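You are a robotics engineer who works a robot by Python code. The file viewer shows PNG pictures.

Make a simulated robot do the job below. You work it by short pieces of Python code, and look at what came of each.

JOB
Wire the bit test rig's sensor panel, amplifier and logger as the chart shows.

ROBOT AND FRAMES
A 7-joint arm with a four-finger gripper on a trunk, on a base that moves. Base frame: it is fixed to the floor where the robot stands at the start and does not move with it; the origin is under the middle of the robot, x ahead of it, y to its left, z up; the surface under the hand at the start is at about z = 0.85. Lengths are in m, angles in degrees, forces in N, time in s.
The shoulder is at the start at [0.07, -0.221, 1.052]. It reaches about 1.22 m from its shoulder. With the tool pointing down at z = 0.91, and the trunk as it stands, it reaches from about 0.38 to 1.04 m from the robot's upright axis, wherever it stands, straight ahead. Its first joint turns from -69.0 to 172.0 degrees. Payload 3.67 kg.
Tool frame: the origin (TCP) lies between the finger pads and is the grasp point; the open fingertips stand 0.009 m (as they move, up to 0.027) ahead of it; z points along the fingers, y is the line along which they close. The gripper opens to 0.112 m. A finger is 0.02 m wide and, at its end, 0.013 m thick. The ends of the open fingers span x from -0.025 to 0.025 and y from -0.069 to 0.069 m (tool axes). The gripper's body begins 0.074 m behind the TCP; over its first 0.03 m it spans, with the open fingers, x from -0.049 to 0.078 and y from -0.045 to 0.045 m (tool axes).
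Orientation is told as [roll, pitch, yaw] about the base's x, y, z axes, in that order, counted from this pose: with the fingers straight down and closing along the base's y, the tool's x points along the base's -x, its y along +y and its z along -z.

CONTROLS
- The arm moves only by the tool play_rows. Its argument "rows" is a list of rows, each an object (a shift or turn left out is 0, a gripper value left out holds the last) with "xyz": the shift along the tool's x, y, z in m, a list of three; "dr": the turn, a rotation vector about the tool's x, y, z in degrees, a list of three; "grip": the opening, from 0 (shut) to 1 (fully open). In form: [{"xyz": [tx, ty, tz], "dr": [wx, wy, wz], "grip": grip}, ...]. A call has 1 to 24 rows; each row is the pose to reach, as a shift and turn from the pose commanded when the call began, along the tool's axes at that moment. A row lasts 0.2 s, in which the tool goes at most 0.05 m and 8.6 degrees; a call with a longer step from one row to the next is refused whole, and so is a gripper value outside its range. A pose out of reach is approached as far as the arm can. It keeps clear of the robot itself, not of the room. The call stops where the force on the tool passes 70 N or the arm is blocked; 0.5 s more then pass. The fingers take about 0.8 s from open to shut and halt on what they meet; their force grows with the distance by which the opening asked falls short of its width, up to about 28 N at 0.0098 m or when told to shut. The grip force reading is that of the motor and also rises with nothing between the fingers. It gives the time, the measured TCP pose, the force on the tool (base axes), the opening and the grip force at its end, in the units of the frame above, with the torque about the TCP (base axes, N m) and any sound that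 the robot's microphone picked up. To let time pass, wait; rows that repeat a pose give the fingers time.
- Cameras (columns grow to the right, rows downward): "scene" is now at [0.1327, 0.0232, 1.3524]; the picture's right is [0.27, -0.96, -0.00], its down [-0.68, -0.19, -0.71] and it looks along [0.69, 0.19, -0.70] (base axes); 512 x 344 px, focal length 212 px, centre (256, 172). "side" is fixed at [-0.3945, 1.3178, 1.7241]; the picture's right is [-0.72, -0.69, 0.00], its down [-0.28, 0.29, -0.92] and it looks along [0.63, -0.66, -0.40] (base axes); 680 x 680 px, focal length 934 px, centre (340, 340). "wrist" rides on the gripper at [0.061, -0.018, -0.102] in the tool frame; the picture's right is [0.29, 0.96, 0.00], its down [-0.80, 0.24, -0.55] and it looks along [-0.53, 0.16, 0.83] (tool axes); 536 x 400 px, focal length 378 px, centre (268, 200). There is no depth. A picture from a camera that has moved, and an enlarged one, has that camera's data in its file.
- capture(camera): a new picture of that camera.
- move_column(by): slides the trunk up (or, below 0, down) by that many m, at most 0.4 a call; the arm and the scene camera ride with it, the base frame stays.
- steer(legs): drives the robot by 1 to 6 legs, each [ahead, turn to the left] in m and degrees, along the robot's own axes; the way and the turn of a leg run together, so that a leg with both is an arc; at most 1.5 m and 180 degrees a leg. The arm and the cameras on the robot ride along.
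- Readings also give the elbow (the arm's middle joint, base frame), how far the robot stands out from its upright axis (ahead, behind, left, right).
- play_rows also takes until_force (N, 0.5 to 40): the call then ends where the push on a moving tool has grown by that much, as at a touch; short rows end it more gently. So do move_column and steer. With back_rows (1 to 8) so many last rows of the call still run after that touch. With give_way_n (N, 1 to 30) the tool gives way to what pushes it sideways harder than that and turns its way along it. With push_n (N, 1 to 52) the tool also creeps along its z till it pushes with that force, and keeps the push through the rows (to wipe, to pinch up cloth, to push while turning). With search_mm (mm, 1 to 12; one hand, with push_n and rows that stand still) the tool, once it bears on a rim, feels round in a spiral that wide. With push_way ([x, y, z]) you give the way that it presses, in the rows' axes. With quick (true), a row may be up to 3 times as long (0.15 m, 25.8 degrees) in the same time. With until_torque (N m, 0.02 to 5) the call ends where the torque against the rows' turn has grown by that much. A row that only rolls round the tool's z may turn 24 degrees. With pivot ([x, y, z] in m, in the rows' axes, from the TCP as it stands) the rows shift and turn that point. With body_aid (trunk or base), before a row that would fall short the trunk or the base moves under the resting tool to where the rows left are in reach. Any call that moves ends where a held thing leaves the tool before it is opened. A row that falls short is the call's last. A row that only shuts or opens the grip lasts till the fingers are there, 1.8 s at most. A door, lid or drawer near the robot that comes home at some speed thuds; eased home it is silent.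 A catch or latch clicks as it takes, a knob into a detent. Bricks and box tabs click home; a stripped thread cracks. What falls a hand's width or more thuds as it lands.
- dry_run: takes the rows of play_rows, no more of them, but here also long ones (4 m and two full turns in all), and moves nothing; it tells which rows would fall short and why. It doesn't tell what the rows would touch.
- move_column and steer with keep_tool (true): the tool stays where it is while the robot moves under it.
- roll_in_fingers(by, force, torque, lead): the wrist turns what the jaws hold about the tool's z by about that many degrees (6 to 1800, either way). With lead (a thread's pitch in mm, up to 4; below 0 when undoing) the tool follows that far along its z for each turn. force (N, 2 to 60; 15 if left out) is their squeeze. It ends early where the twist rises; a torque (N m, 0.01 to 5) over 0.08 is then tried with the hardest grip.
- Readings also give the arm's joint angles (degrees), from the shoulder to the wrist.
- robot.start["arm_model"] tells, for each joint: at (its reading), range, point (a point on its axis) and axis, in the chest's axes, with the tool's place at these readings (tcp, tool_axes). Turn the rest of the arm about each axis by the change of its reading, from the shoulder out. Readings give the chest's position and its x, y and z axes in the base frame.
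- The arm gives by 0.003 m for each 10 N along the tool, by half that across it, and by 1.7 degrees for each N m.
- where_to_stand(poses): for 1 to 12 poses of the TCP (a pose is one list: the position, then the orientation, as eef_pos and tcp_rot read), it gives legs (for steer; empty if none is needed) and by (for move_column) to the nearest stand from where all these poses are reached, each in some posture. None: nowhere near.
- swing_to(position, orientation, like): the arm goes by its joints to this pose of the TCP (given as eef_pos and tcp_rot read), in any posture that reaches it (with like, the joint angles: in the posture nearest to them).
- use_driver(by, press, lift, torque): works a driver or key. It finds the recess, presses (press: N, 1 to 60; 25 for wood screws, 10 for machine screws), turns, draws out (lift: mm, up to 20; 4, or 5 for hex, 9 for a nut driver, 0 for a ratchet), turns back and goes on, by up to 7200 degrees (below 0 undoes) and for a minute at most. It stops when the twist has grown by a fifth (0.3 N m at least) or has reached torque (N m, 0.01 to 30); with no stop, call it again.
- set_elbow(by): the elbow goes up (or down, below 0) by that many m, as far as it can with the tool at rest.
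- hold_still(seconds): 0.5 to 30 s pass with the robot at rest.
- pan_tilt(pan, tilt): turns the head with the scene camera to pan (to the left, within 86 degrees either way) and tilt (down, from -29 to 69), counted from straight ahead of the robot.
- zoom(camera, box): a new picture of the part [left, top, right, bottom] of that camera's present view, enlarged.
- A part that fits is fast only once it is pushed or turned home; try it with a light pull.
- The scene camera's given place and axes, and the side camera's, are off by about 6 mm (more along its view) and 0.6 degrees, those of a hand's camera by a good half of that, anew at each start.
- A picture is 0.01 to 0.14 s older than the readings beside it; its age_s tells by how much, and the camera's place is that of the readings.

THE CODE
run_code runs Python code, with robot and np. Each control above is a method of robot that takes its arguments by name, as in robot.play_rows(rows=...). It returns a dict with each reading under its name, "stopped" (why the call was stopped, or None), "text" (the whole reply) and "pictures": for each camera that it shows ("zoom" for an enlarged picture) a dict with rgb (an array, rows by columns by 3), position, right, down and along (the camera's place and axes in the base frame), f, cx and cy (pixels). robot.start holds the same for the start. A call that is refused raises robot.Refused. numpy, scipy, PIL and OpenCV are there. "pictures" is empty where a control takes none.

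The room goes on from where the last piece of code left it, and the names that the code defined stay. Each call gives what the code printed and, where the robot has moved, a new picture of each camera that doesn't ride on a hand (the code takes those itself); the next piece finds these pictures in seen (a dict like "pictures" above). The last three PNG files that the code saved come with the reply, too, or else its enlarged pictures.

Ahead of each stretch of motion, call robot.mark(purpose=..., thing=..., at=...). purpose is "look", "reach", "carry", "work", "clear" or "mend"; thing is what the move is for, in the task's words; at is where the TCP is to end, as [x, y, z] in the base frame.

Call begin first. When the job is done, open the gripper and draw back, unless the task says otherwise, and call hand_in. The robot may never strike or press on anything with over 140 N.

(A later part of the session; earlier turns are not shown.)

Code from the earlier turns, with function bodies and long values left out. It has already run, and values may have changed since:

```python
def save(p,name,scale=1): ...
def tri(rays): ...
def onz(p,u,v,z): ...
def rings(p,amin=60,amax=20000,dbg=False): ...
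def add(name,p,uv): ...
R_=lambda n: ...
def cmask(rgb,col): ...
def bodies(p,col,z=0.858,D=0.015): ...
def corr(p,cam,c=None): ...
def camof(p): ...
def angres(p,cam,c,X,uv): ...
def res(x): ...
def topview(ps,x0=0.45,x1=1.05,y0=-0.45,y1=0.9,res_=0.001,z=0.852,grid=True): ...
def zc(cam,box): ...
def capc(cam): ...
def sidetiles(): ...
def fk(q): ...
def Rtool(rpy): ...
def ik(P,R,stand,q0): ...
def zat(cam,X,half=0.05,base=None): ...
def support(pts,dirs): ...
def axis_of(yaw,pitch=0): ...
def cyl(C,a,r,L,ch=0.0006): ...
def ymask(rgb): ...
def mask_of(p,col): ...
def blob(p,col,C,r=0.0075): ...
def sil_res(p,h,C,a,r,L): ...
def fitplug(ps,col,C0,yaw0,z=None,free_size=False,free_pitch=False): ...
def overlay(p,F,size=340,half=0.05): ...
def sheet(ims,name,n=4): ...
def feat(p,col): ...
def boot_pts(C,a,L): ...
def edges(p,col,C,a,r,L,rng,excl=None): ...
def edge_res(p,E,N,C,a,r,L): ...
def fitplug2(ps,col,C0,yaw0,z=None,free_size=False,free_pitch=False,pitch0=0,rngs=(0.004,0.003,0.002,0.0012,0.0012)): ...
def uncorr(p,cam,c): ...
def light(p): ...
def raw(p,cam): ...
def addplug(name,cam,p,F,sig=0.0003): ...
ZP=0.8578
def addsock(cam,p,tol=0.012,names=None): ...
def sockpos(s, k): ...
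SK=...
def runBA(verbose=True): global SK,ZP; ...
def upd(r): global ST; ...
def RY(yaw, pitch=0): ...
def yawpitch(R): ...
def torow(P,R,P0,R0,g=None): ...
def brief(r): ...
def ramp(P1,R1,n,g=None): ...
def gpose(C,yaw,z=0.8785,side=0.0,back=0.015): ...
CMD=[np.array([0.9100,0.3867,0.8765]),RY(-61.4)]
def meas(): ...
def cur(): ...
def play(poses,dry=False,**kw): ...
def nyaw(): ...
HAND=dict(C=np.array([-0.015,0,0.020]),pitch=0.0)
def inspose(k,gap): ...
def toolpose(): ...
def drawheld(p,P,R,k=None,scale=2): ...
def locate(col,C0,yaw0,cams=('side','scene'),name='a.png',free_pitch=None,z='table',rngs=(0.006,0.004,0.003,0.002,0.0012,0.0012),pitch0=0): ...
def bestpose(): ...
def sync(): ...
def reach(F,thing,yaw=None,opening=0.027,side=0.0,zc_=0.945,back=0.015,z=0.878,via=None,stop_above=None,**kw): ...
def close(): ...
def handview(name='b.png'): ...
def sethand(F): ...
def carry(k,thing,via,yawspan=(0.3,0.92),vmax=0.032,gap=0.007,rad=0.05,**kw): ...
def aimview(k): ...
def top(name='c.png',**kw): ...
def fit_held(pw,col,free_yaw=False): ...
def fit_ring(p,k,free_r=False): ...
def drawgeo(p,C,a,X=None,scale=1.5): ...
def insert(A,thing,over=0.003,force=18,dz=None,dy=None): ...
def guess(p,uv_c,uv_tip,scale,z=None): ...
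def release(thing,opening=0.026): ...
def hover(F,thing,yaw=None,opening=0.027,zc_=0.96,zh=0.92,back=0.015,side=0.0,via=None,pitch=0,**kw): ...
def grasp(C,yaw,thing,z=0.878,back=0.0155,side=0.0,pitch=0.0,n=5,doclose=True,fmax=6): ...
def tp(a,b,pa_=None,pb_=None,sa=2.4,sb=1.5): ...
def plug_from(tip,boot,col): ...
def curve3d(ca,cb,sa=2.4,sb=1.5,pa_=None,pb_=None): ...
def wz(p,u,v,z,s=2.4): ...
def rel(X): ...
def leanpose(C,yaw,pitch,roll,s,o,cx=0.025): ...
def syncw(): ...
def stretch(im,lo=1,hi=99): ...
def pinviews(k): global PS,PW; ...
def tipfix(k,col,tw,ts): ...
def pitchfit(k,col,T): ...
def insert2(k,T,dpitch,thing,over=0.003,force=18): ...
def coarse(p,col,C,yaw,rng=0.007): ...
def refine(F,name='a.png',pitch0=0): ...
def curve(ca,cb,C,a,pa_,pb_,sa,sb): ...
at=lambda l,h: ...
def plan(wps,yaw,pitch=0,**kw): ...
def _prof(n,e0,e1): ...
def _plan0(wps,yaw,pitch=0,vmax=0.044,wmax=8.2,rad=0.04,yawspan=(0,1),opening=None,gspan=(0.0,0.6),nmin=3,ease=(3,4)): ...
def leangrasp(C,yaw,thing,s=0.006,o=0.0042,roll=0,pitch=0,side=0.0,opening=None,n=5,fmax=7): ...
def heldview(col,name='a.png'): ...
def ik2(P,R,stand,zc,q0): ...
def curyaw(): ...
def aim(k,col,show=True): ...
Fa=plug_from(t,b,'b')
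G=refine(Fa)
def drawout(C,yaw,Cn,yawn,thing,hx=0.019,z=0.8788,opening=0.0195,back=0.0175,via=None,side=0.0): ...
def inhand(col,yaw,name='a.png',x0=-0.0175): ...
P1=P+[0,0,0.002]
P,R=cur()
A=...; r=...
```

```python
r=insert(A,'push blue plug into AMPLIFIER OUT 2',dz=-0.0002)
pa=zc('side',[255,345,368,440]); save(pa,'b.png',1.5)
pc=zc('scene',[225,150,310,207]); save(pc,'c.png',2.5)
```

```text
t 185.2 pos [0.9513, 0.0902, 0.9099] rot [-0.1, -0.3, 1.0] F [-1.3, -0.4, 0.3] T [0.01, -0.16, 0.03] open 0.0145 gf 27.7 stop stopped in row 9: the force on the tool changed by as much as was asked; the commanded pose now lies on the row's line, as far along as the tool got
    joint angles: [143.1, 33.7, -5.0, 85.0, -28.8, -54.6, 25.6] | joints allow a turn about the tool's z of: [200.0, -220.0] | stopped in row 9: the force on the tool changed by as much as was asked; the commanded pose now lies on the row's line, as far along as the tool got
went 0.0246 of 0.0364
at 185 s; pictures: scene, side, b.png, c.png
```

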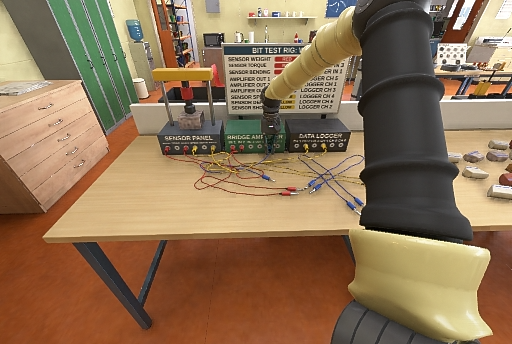

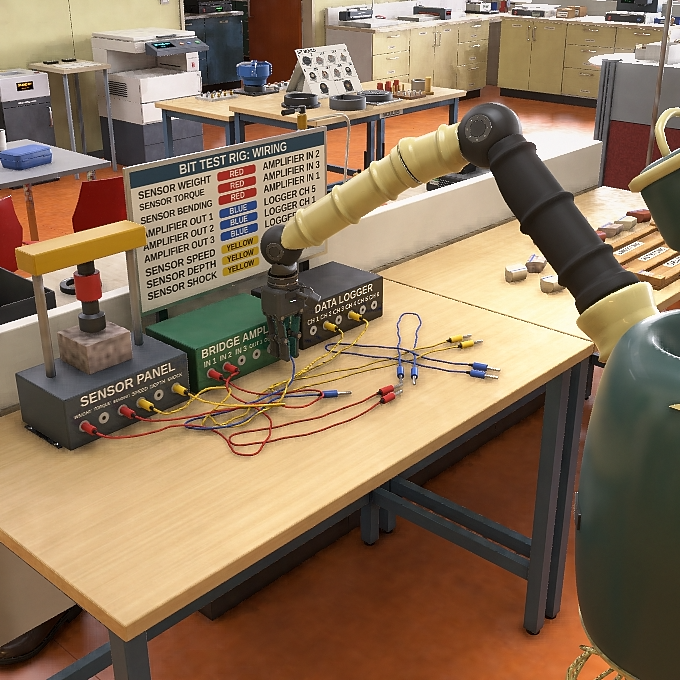

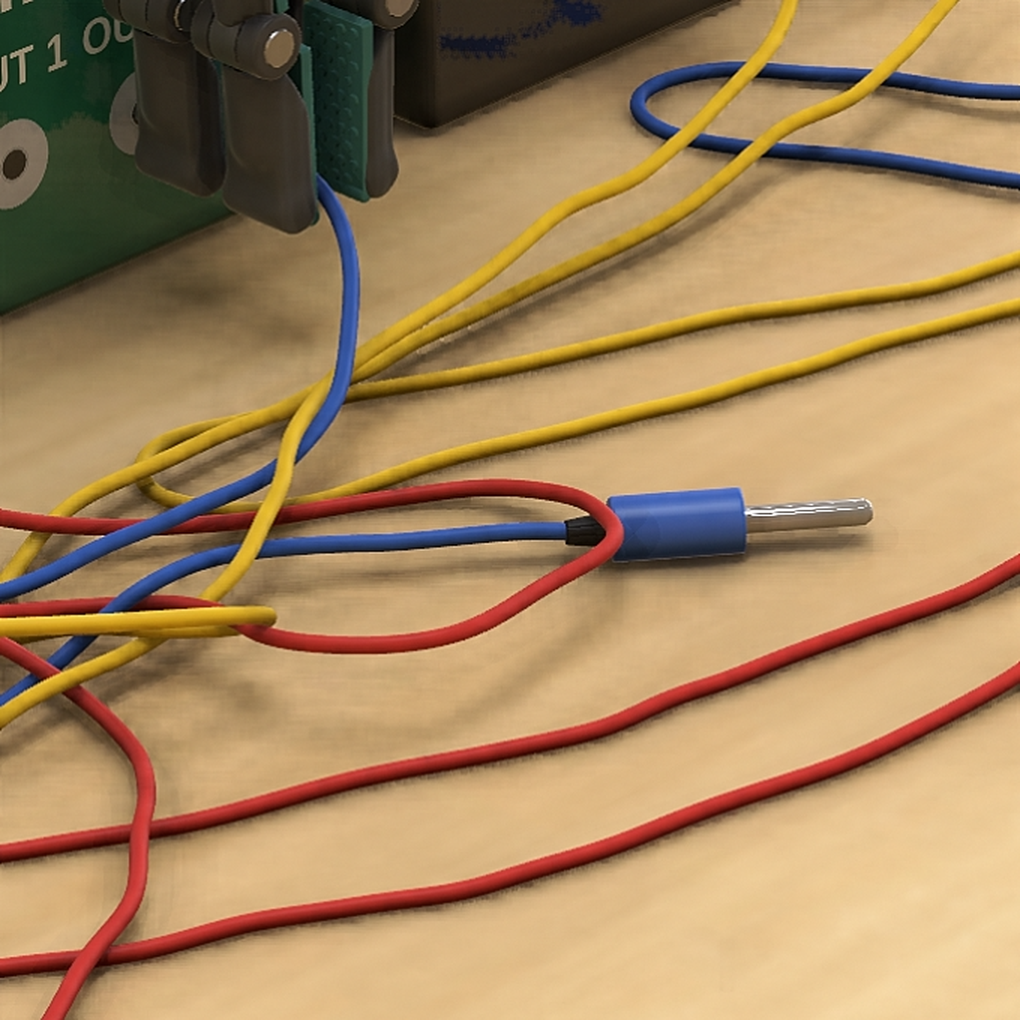

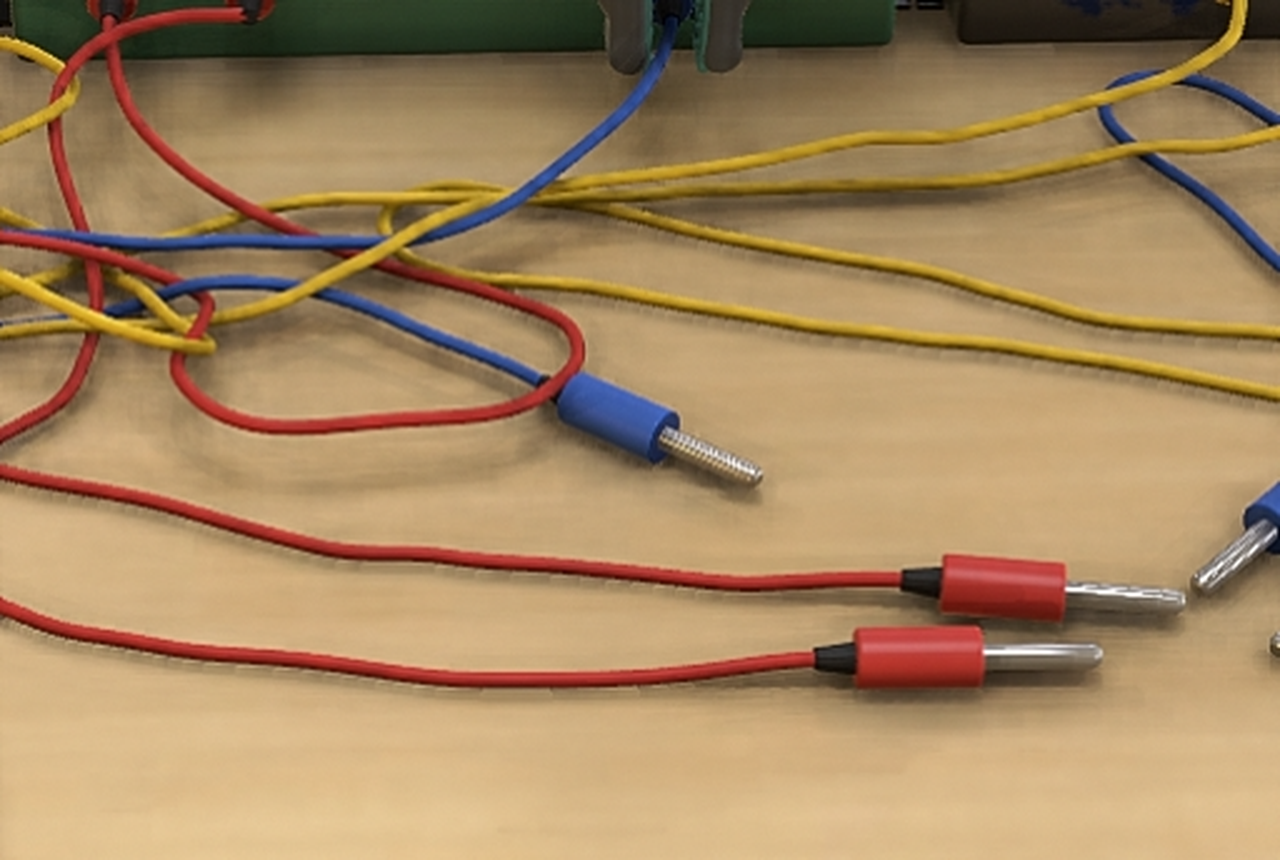

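```python
print(HAND)
print(cur())
handview('a.png')
p=zat('side',sockpos(SK,'A5')+np.array([-0.02,0,0]),0.07); save(p,'b.png',2)
```

```text
{'C': array([-0.0158,  0.    ,  0.0205]), 'pitch': 0.0}
(array([0.9502, 0.0905, 0.91  ]), array([[-0.9998, -0.0192,  0.0038],
       [-0.0192,  0.9998, -0.0017],
       [-0.0038, -0.0018, -1.    ]]))
at 185 s; pictures: a.png, b.png
```

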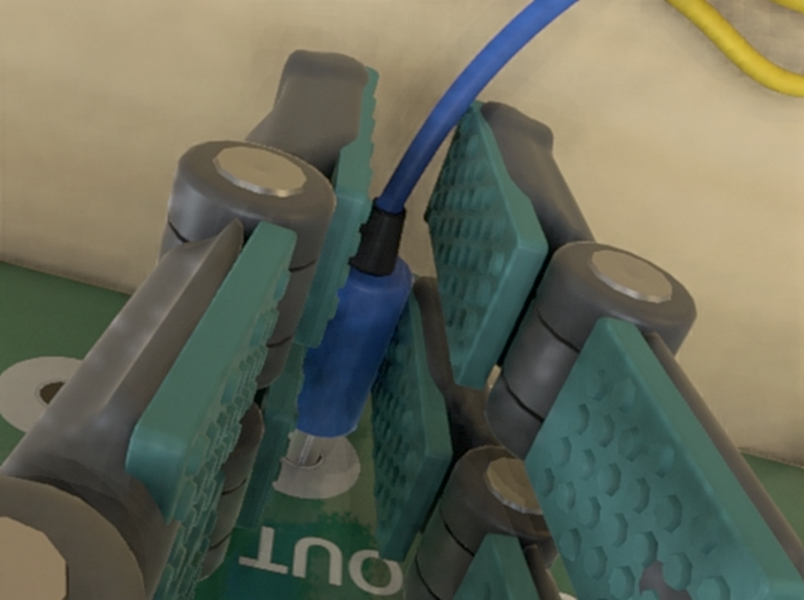

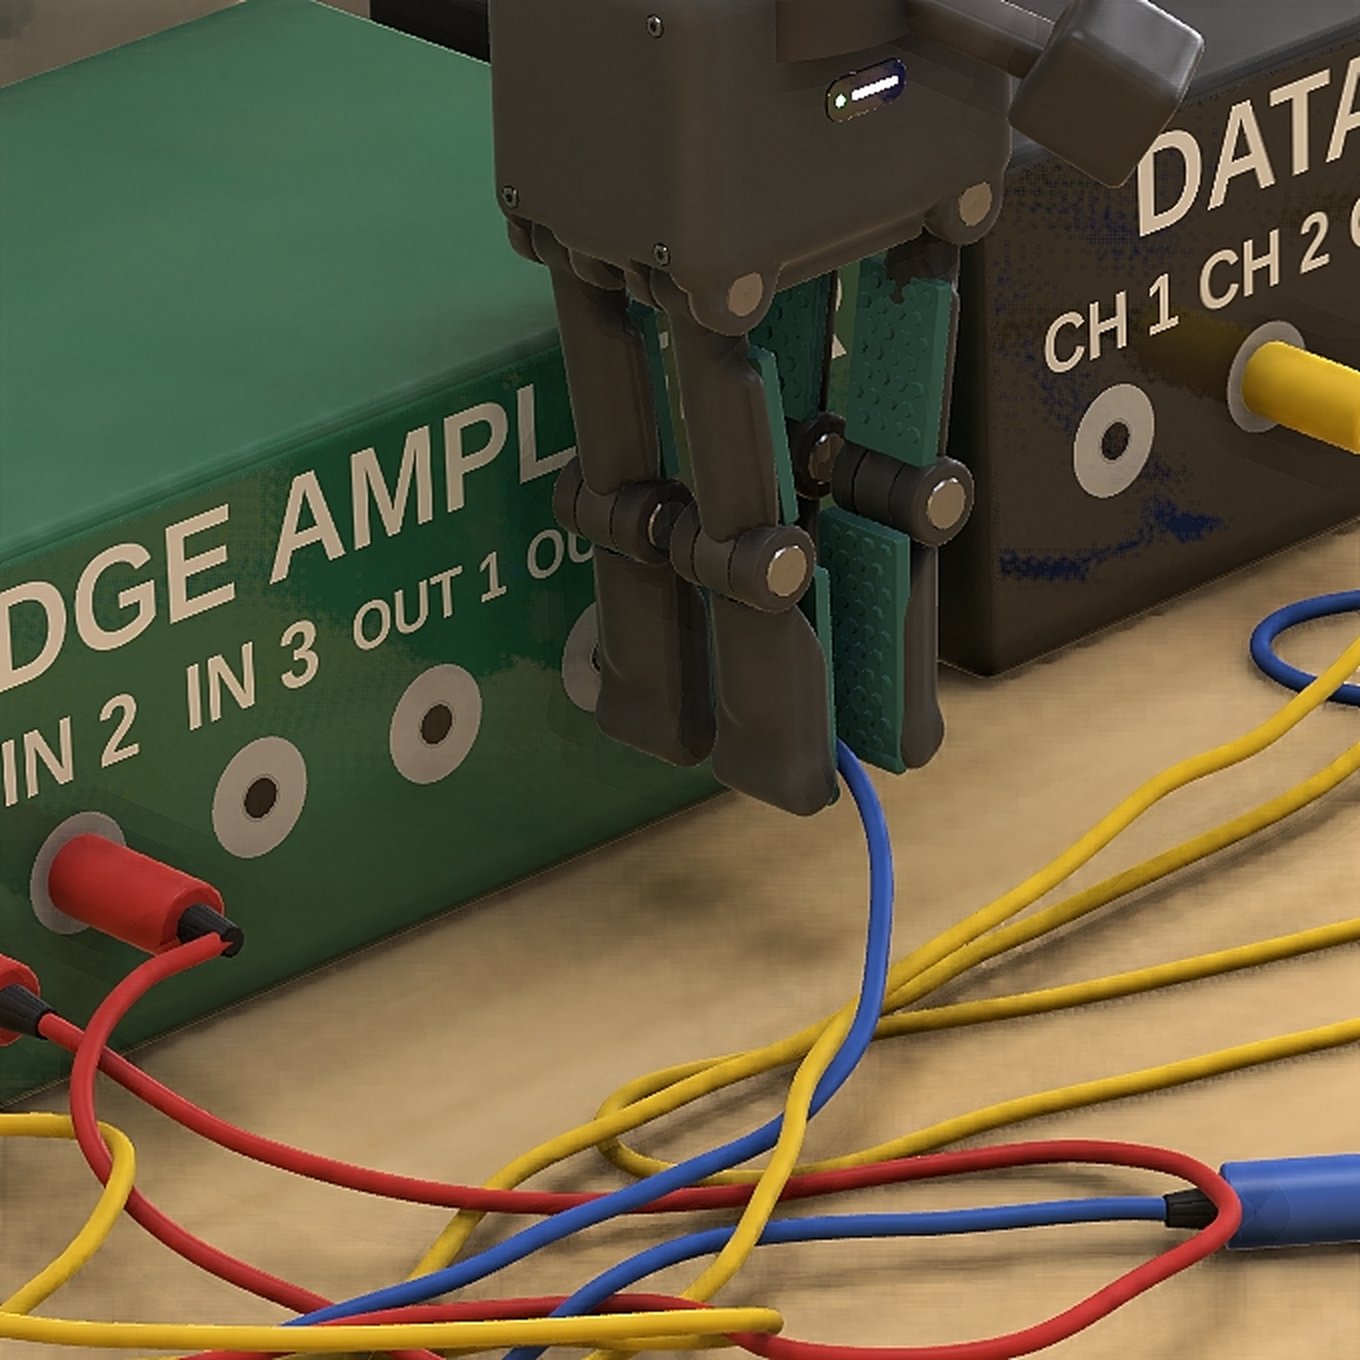

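```python
A=aim('A5','b')
```

```text
held [-0.017   0.0015] 39 0.07 ring [ 0.0008 -0.004 ] 32 | dy -0.0002 (model 0.0012) dz -0.0001 gap -0.0194 (wrist -0.0204 model -0.0179) yaw/pitch [1.1 0.2]
at 185 s; pictures: a.png
```

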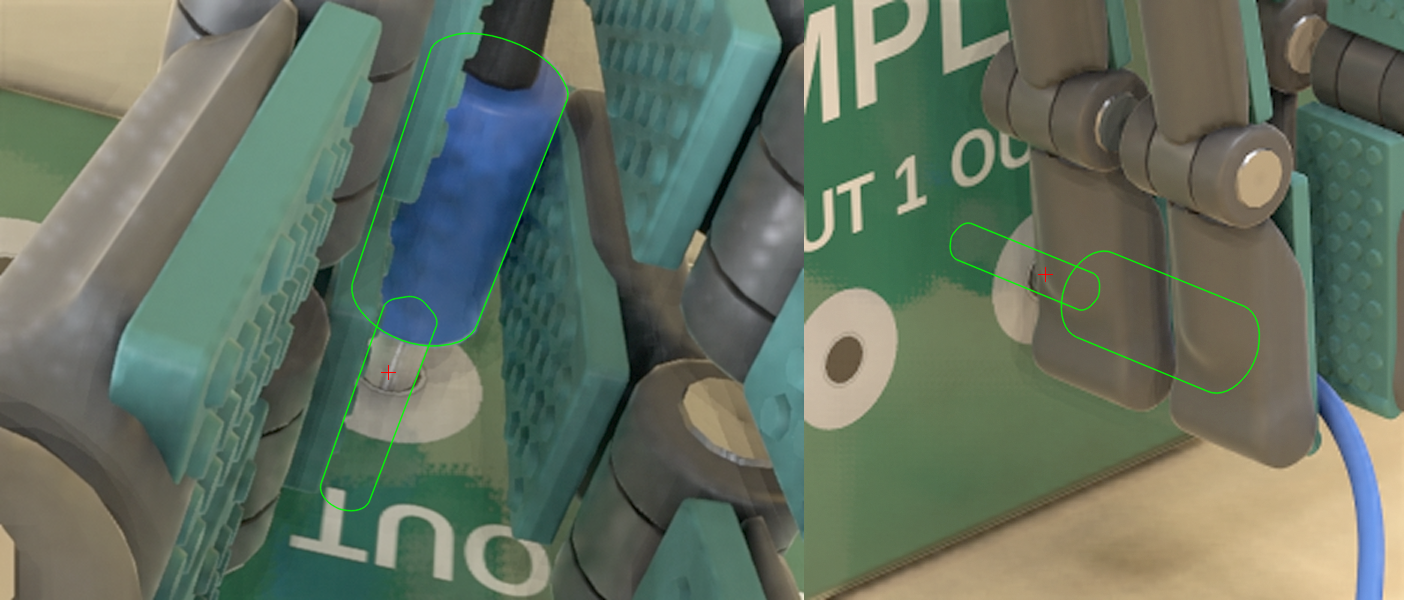

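```python
sync(); P,R=cur(); an=axis_of(nyaw())
robot.mark(purpose='work',thing='blue plug into OUT 2',at=list(P+an*0.0106))
D=0.0106+0.003
pp=[(P+an*D*(i+1)/4,R,None) for i in range(4)]+[(P+an*D,R,None)]
r=play(pp,until_force=26)
P1,R1=bestpose(); print('went',(P1-P)@an); print(r['text'][:600])
A=aim('A5','b')
```

```text
t 186.7 pos [0.9612, 0.0908, 0.912] rot [-0.1, 0.3, 0.9] F [-13.9, -1.5, -0.3] T [0.0, 0.1, -0.01] open 0.0145 gf 27.4 stop None
    joint angles: [141.6, 33.9, -4.2, 82.5, -28.1, -56.2, 24.7] | joints allow a turn about the tool's z of: [200.0, -210.0]
went 0.0104416256825089
clock: 186.7
eef_pos: [0.9612, 0.0908, 0.912]
tcp_rot: [-0.1, 0.3, 0.9]
ft_force: [-13.9, -1.5, -0.3]
ft_torque: [0.0, 0.1, -0.01]
opening: 0.0145
gripper_force: 27.4
joint angles: [141.6, 33.9, -4.2, 82.5, -28.1, -56.2, 24.7]
elbow: [0.5792, -0.0727, 1.3767]
joints allow a turn about the tool's z of: [200.0, -210.0]
trunk travel left (down, up): [-0.508, 0.332]
robot x, y, heading: [-0.0121, 0.1413, 35.0]
stands out: [0.831, 0.28, 0.3, 0.65]
chest position: [-0.0123, 0.138, 1.059]
chest axes: [[0.8199, 0.5726, 0.0006], [-0.5726, 0.8199, 0.0], [-0.0005, -0.0004, 1.0]]
head pan, tilt: [-34.9, 3
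held [-0.0169  0.0014] 38 0.13 ring [-0.0011 -0.0018] 26 | dy -0.0002 (model 0.0018) dz -0.0007 gap -0.0283 (wrist -0.0285 model -0.0280) yaw/pitch [ 0.9 -0.4]
at 187 s; pictures: scene, side, a.png
```

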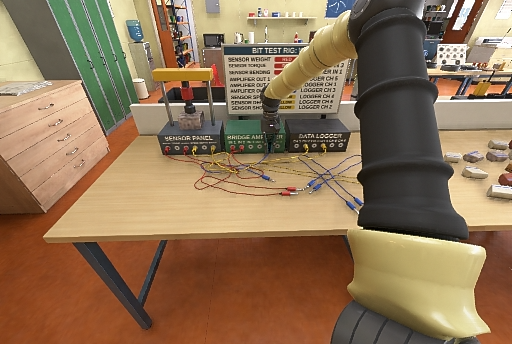

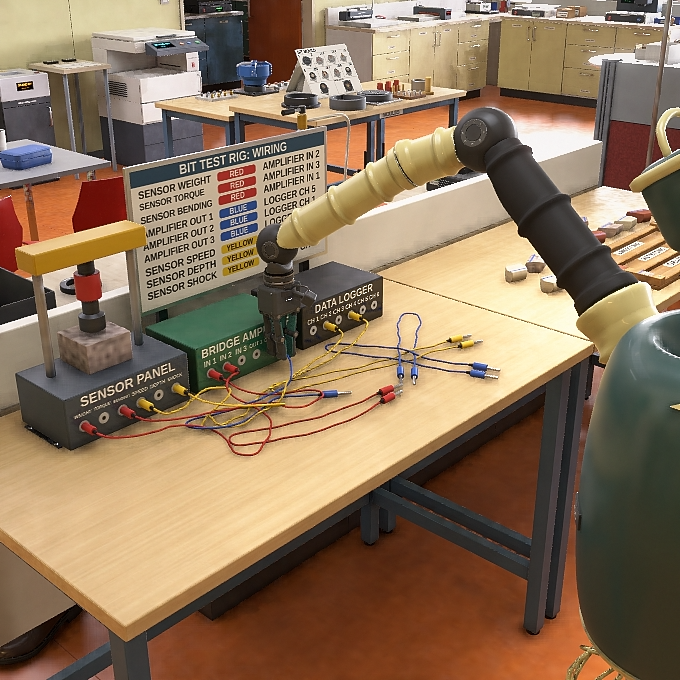

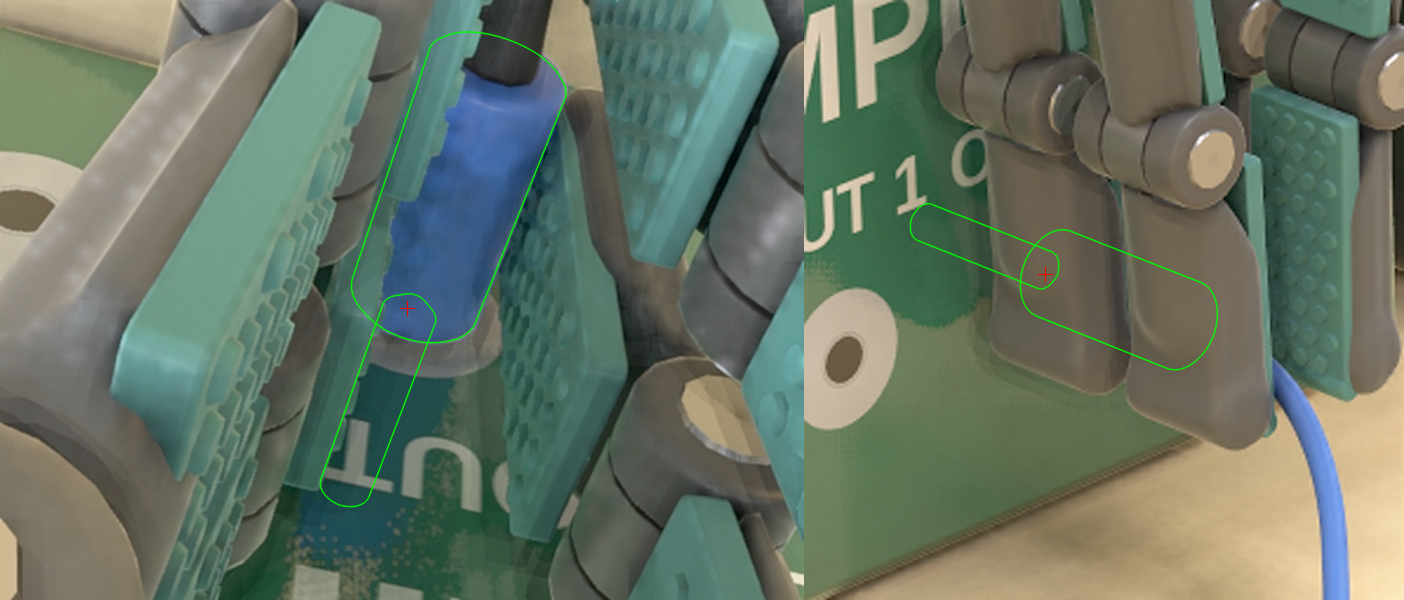

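```python
P,R=cur()
pp=[(P+an*0.0015,R,None),(P+an*0.003,R,None),(P+an*0.003,R,None)]
r=play(pp,until_force=16)
A=aim('A5','b')
```

```text
t 187.5 pos [0.9627, 0.0914, 0.9099] rot [-0.1, 0.5, 1.1] F [-18.1, -0.7, -0.4] T [0.02, 0.15, -0.02] open 0.0145 gf 28.2 stop None
    joint angles: [141.3, 34.0, -4.1, 82.1, -27.9, -56.5, 24.4] | joints allow a turn about the tool's z of: [200.0, -210.0] | heard: snap
held [-0.0169  0.0012] 39 0.16 ring [ 0.0009 -0.0016] 27 | dy -0.0001 (model 0.0004) dz 0.0004 gap -0.0304 (wrist -0.0309 model -0.0296) yaw/pitch [ 1.1 -0.5]
at 188 s; pictures: scene, side, a.png
```

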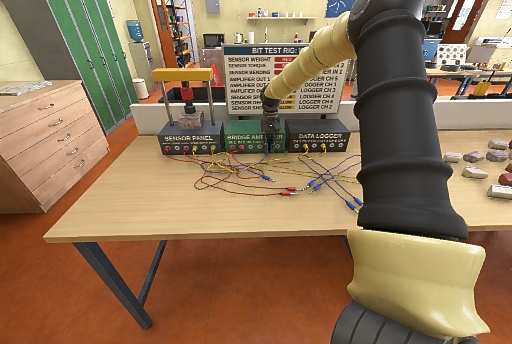

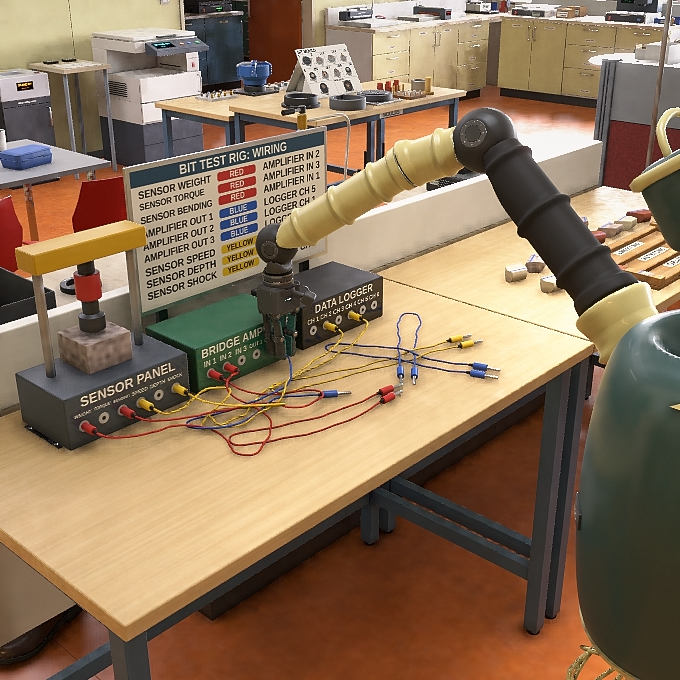

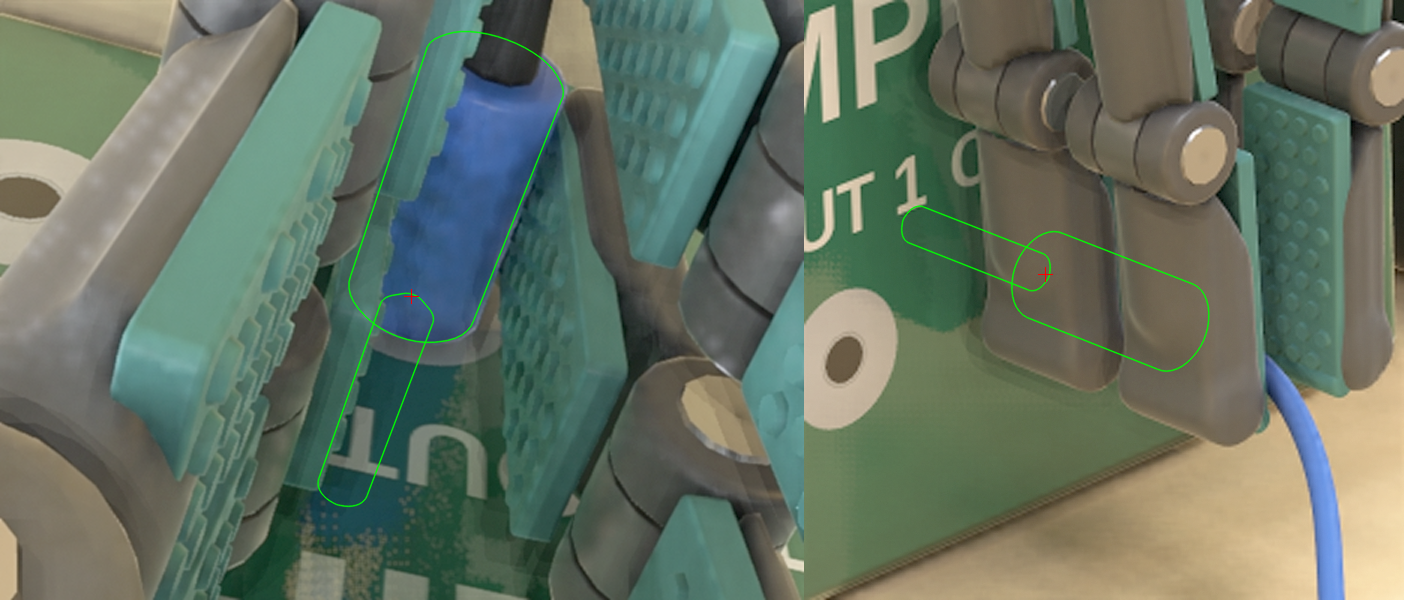

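```python
top()
pa=zat('side',[0.80,0.125,0.857],0.08); save(pa,'a.png',1.5)
pb=zat('scene',[0.80,0.125,0.857],0.08); save(pb,'b.png',2)
```

```text
at 188 s; pictures: c.png, a.png, b.png
```

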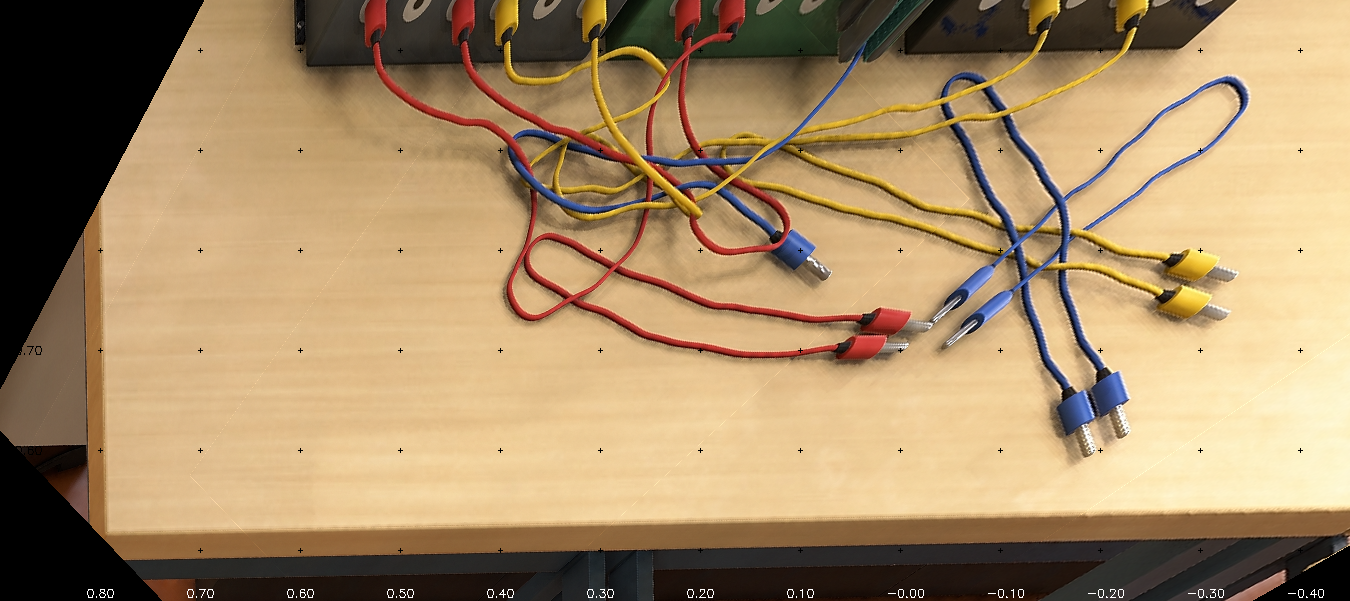

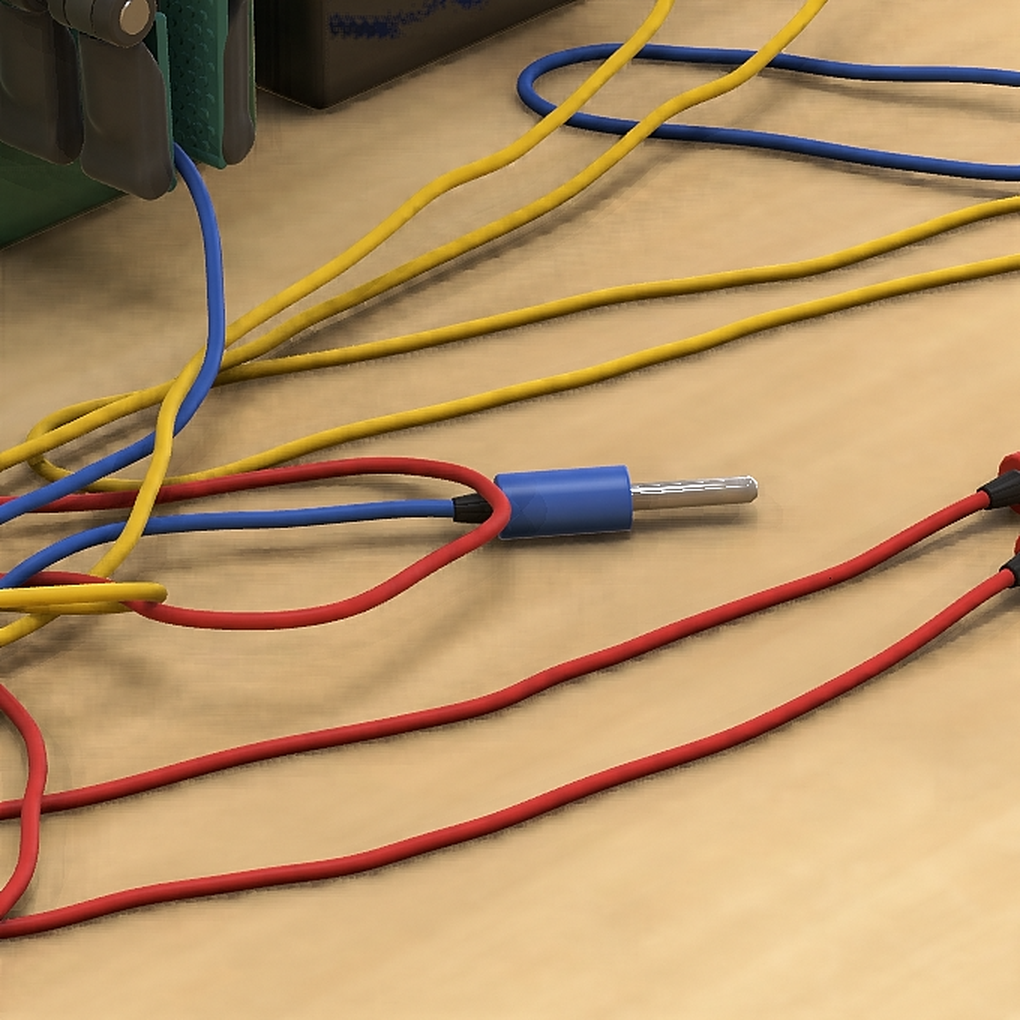

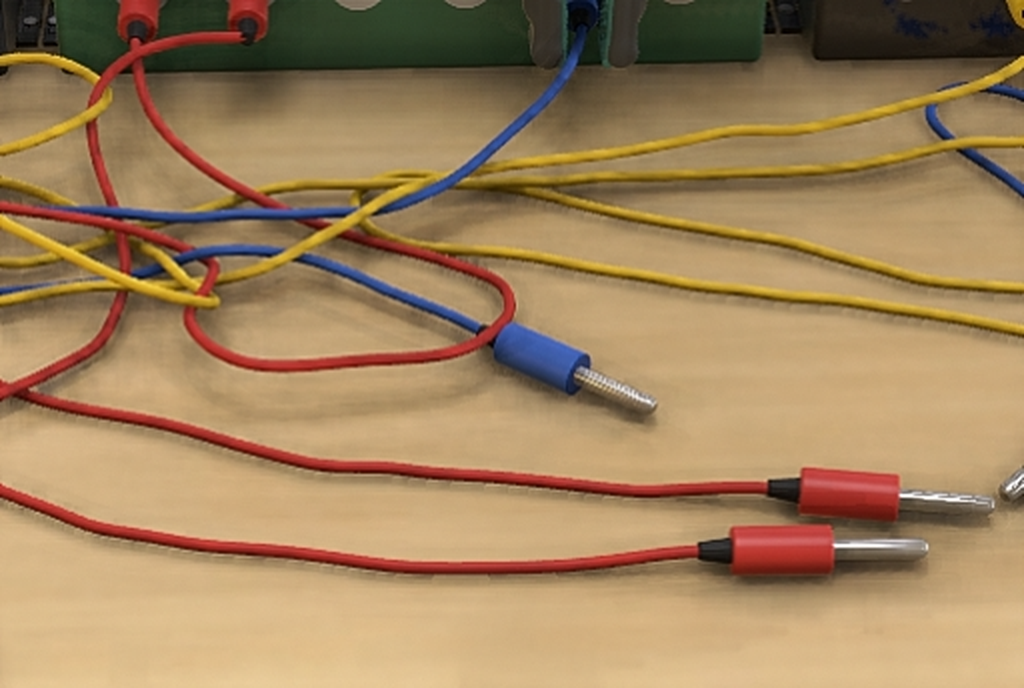

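```python
F=locate('b',[0.790,0.116],-121,name='c.png')
a=axis_of(F['yaw'])
ca=[(250,473),(330,466),(400,464),(460,472),(490,490),(500,515),(480,538),(440,560),(390,590),(330,612),(260,620)]
cb=[(370,238),(430,255),(480,272),(505,292),(509,312),(498,335),(470,350),(420,357),(340,362),(280,365),(230,357)]
curve(ca,cb,F['C'],a,pa,pb,1.5,2)
```

```text
b [0.7943 0.1144 0.8569] yaw -121.9 pitch -3.1 rms 0.10 [78, 76]
   [0.8564 0.1525 0.8565] s -65 l 33 h 7 0.1
   [0.8486 0.1347 0.8544] s -46 l 35 h 4 0.1
   [0.8341 0.1265 0.8571] s -31 l 27 h 7 0.1
   [0.8167 0.1243 0.8603] s -20 l 14 h 10 0.1
   [0.8038 0.1276 0.8615] s -16 l 1 h 11 0.1
   [0.7905 0.1377 0.8636] s -18 l -16 h 14 0.0
   [0.7609 0.1733 0.8817] s -32 l -60 h 32 0.0
   [0.7606 0.1859 0.8811] s -43 l -66 h 31 0.0
   [0.7664 0.1957 0.8758] s -54 l -67 h 26 0.7
   [0.8262 0.1569 0.8334] s -53 l 5 h -17 0.0
   [0.8809 0.1277 0.8002] s -57 l 67 h -50 0.1
at 188 s; pictures: c.png
```

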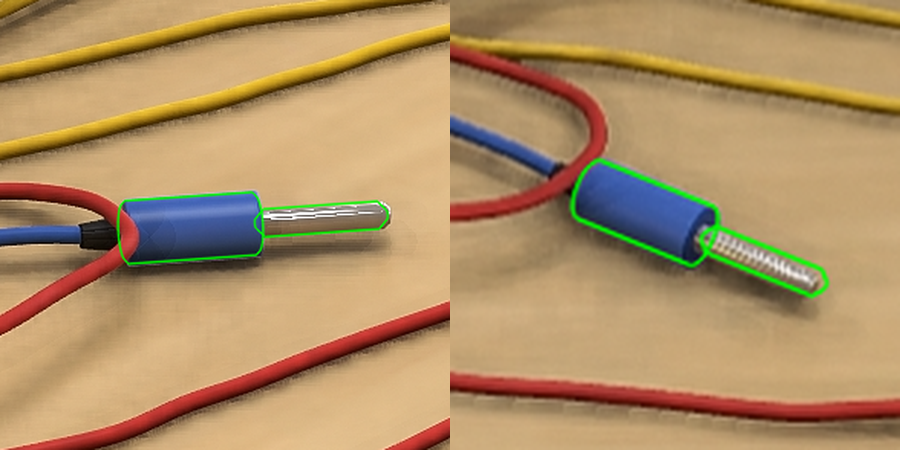

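```python
r=release('blue plug in OUT 2',0.026)
r=hover(F,'second plug of the first blue lead',yaw=-121.9,opening=0.025,back=-0.013,zh=0.915)
G=refine(F)
handview('b.png')
```

```text
t 188.3 pos [0.9636, 0.0912, 0.9116] rot [0.0, 0.0, 1.1] F [-0.2, 0.1, 0.2] T [-0.01, -0.01, 0.04] open 0.026 gf 0.1 stop None
    joint angles: [141.7, 33.8, -4.3, 82.5, -28.1, -55.8, 24.7] | joints allow a turn about the tool's z of: [200.0, -220.0]
t 193.3 pos [0.791, 0.1028, 0.9161] rot [-0.2, 0.2, -122.1] F [0.8, -0.2, 0.5] T [-0.03, -0.01, 0.03] open 0.026 gf 0.0 stop None
    joint angles: [148.2, 5.3, -27.8, 109.9, 16.1, -40.6, 118.1] | joints allow a turn about the tool's z of: [90.0, -360.0]
refined [0.7913 0.1104 0.8569] yaw -123.2 rms 0.18 [45] shift [-0.003  -0.0039  0.    ] in tool [ 0.0066 -0.0031  0.0599]
at 193 s; pictures: scene, side, a.png, b.png
```

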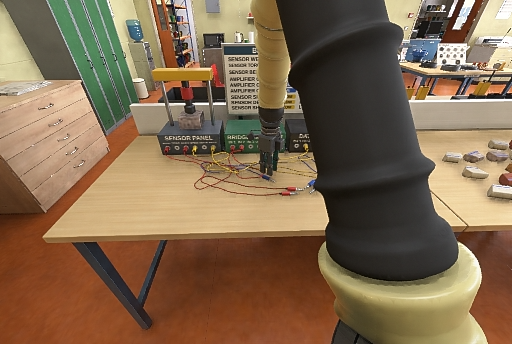

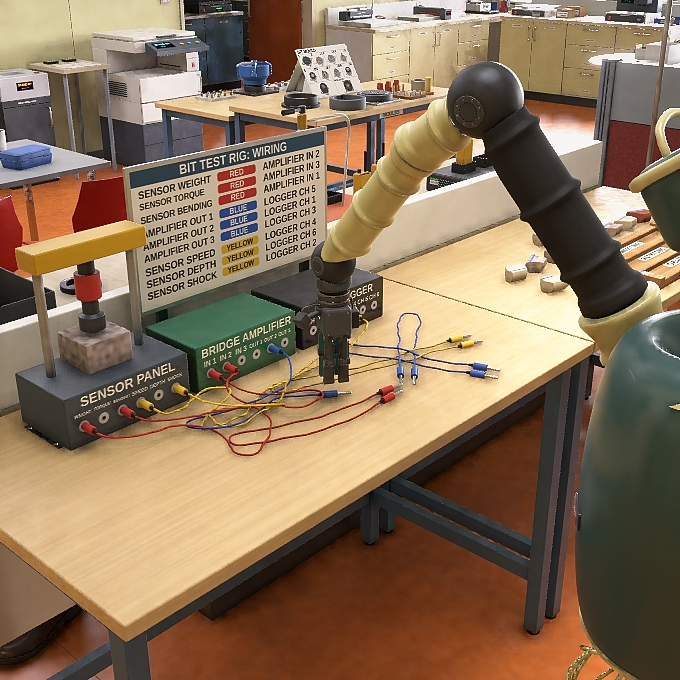

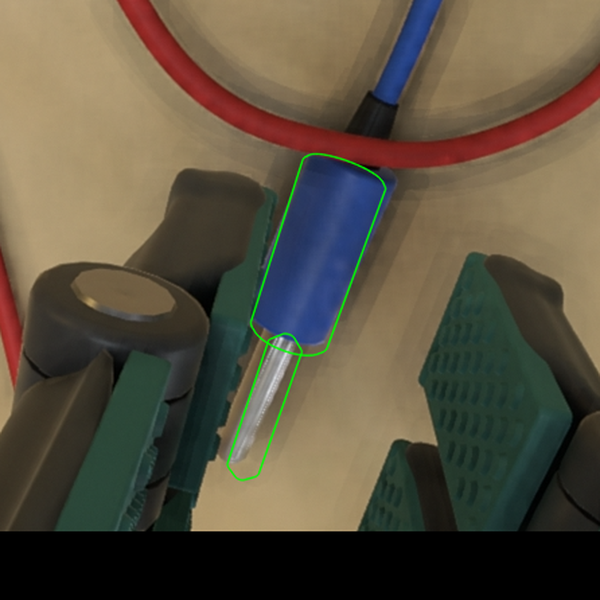

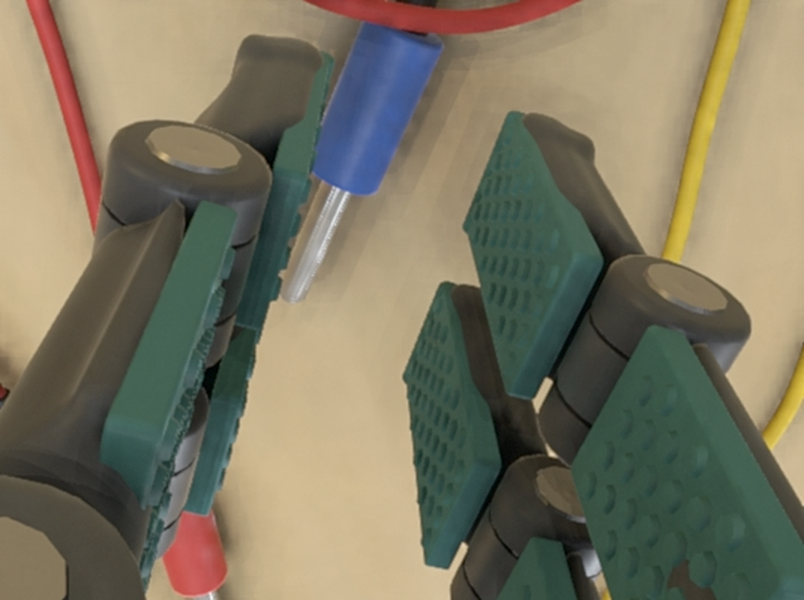

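```python
def plough(C,yaw,thing,s0=0.012,back=0.0155,z=0.8785,side=0.0):
    sync(); a=axis_of(yaw); R=RY(yaw); C=np.array(C,float); e=R[:,1]*side
    P1=np.r_[(C+a*s0+e)[:2],z+0.0008]; P2=np.r_[(C-a*back+e)[:2],z]
    robot.mark(purpose='reach',thing=thing,at=list(P2))
    pp=ramp(P1,R,4)+[(P1+(P2-P1)*t,R,None) for t in (0.12,0.4,0.7,0.92,1,1)]
    return play(pp)
a=axis_of(-122.3); C=G['C']-a*0.002+RY(-122.3)[:,1]*0.0005
r=plough(C,-122.3,'second plug of the first blue lead')
handview('b.png')
pa=zat('side',C,0.06); save(pa,'c.png',1.2)
x=heldview('b')
```

```text
t 195.6 pos [0.8008, 0.1255, 0.8775] rot [0.0, -0.4, -122.7] F [0.2, 0.0, 0.0] T [-0.02, -0.03, -0.02] open 0.026 gf 0.0 stop None
    joint angles: [143.9, 5.6, -25.4, 108.4, 16.7, -38.0, 120.3] | joints allow a turn about the tool's z of: [90.0, -360.0]
held [-0.0111  0.0037  0.    ] 16 7.774422070108418e-05
at 196 s; pictures: scene, side, b.png, c.png, a.png
```

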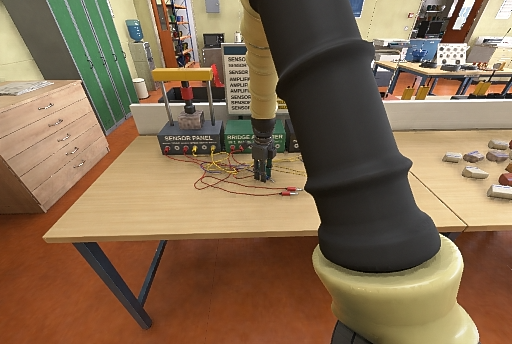

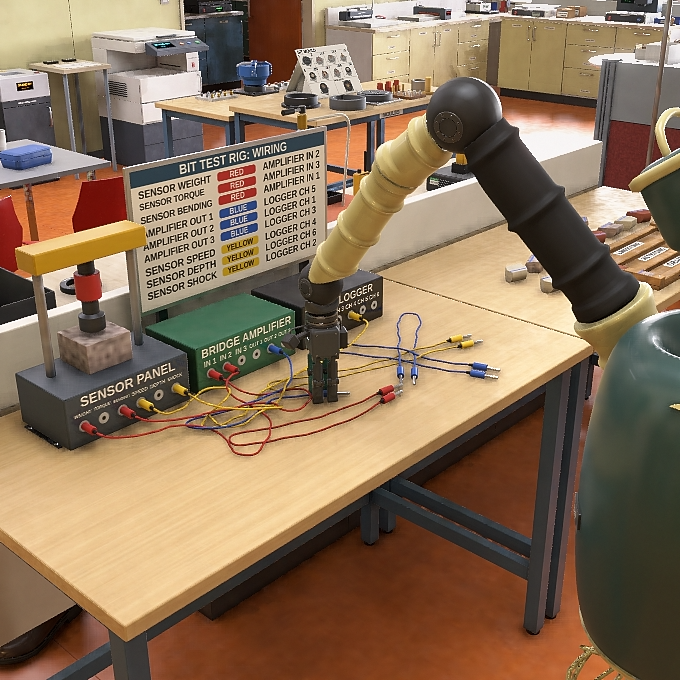

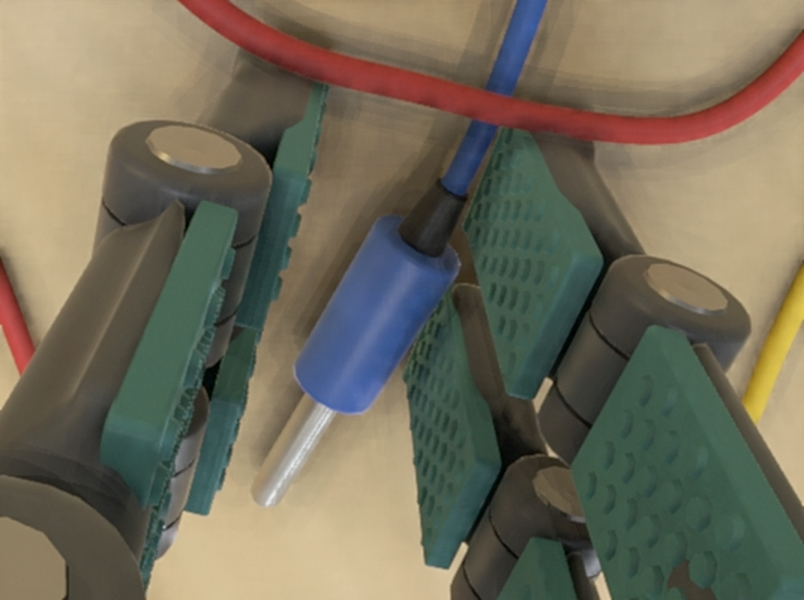

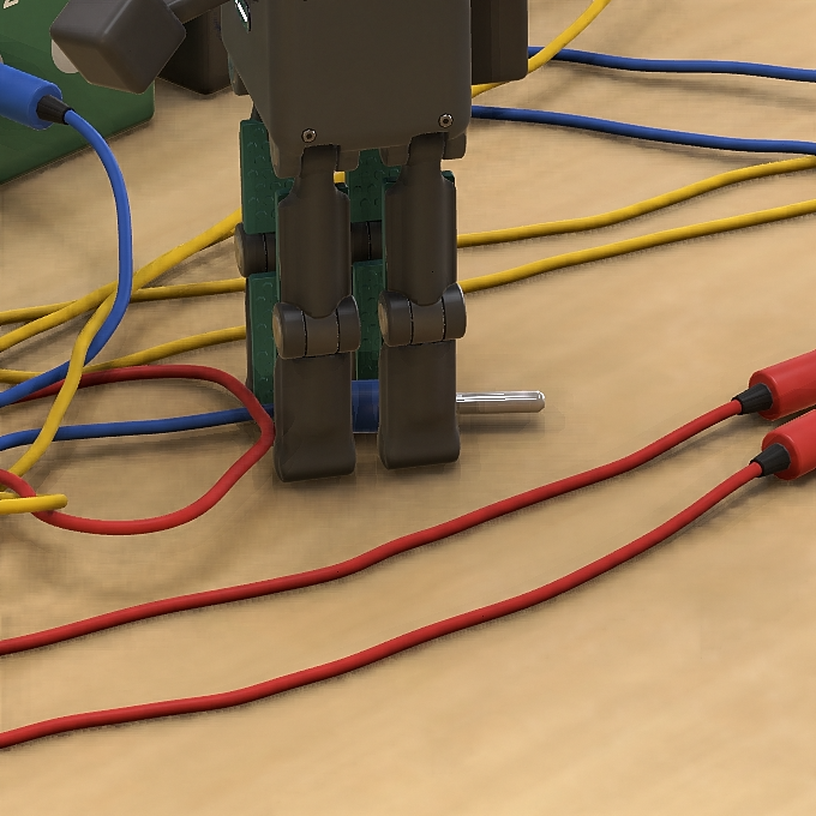

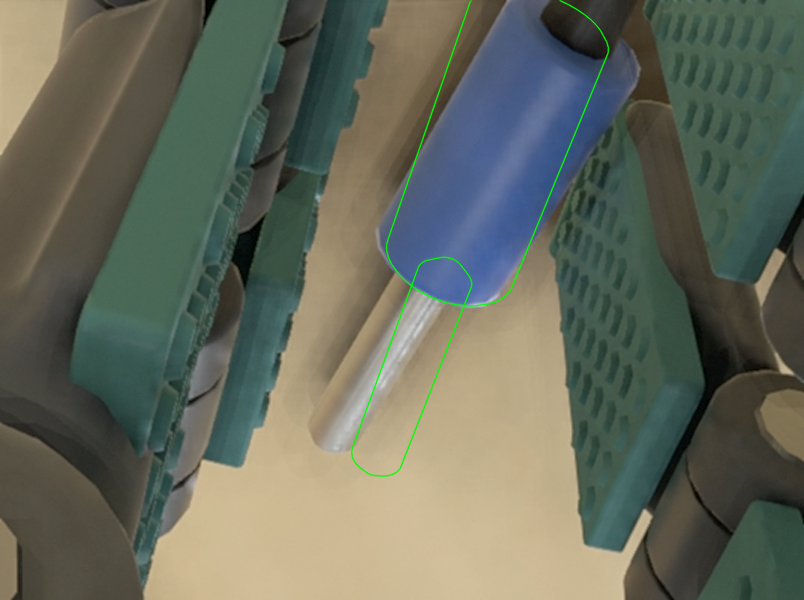

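```python
P,R=bestpose()
F2=dict(C=np.r_[(P+R@np.array([-0.0115,0.004,0]))[:2],ZP],yaw=-132,col='b')
G=refine(F2)
```

```text
refined [0.7964 0.1133 0.8569] yaw -136.1 rms 0.21 [63] shift [-0.0008 -0.0005 -0.    ] in tool [-0.0122  0.0036  0.0214]
at 196 s; pictures: a.png
```

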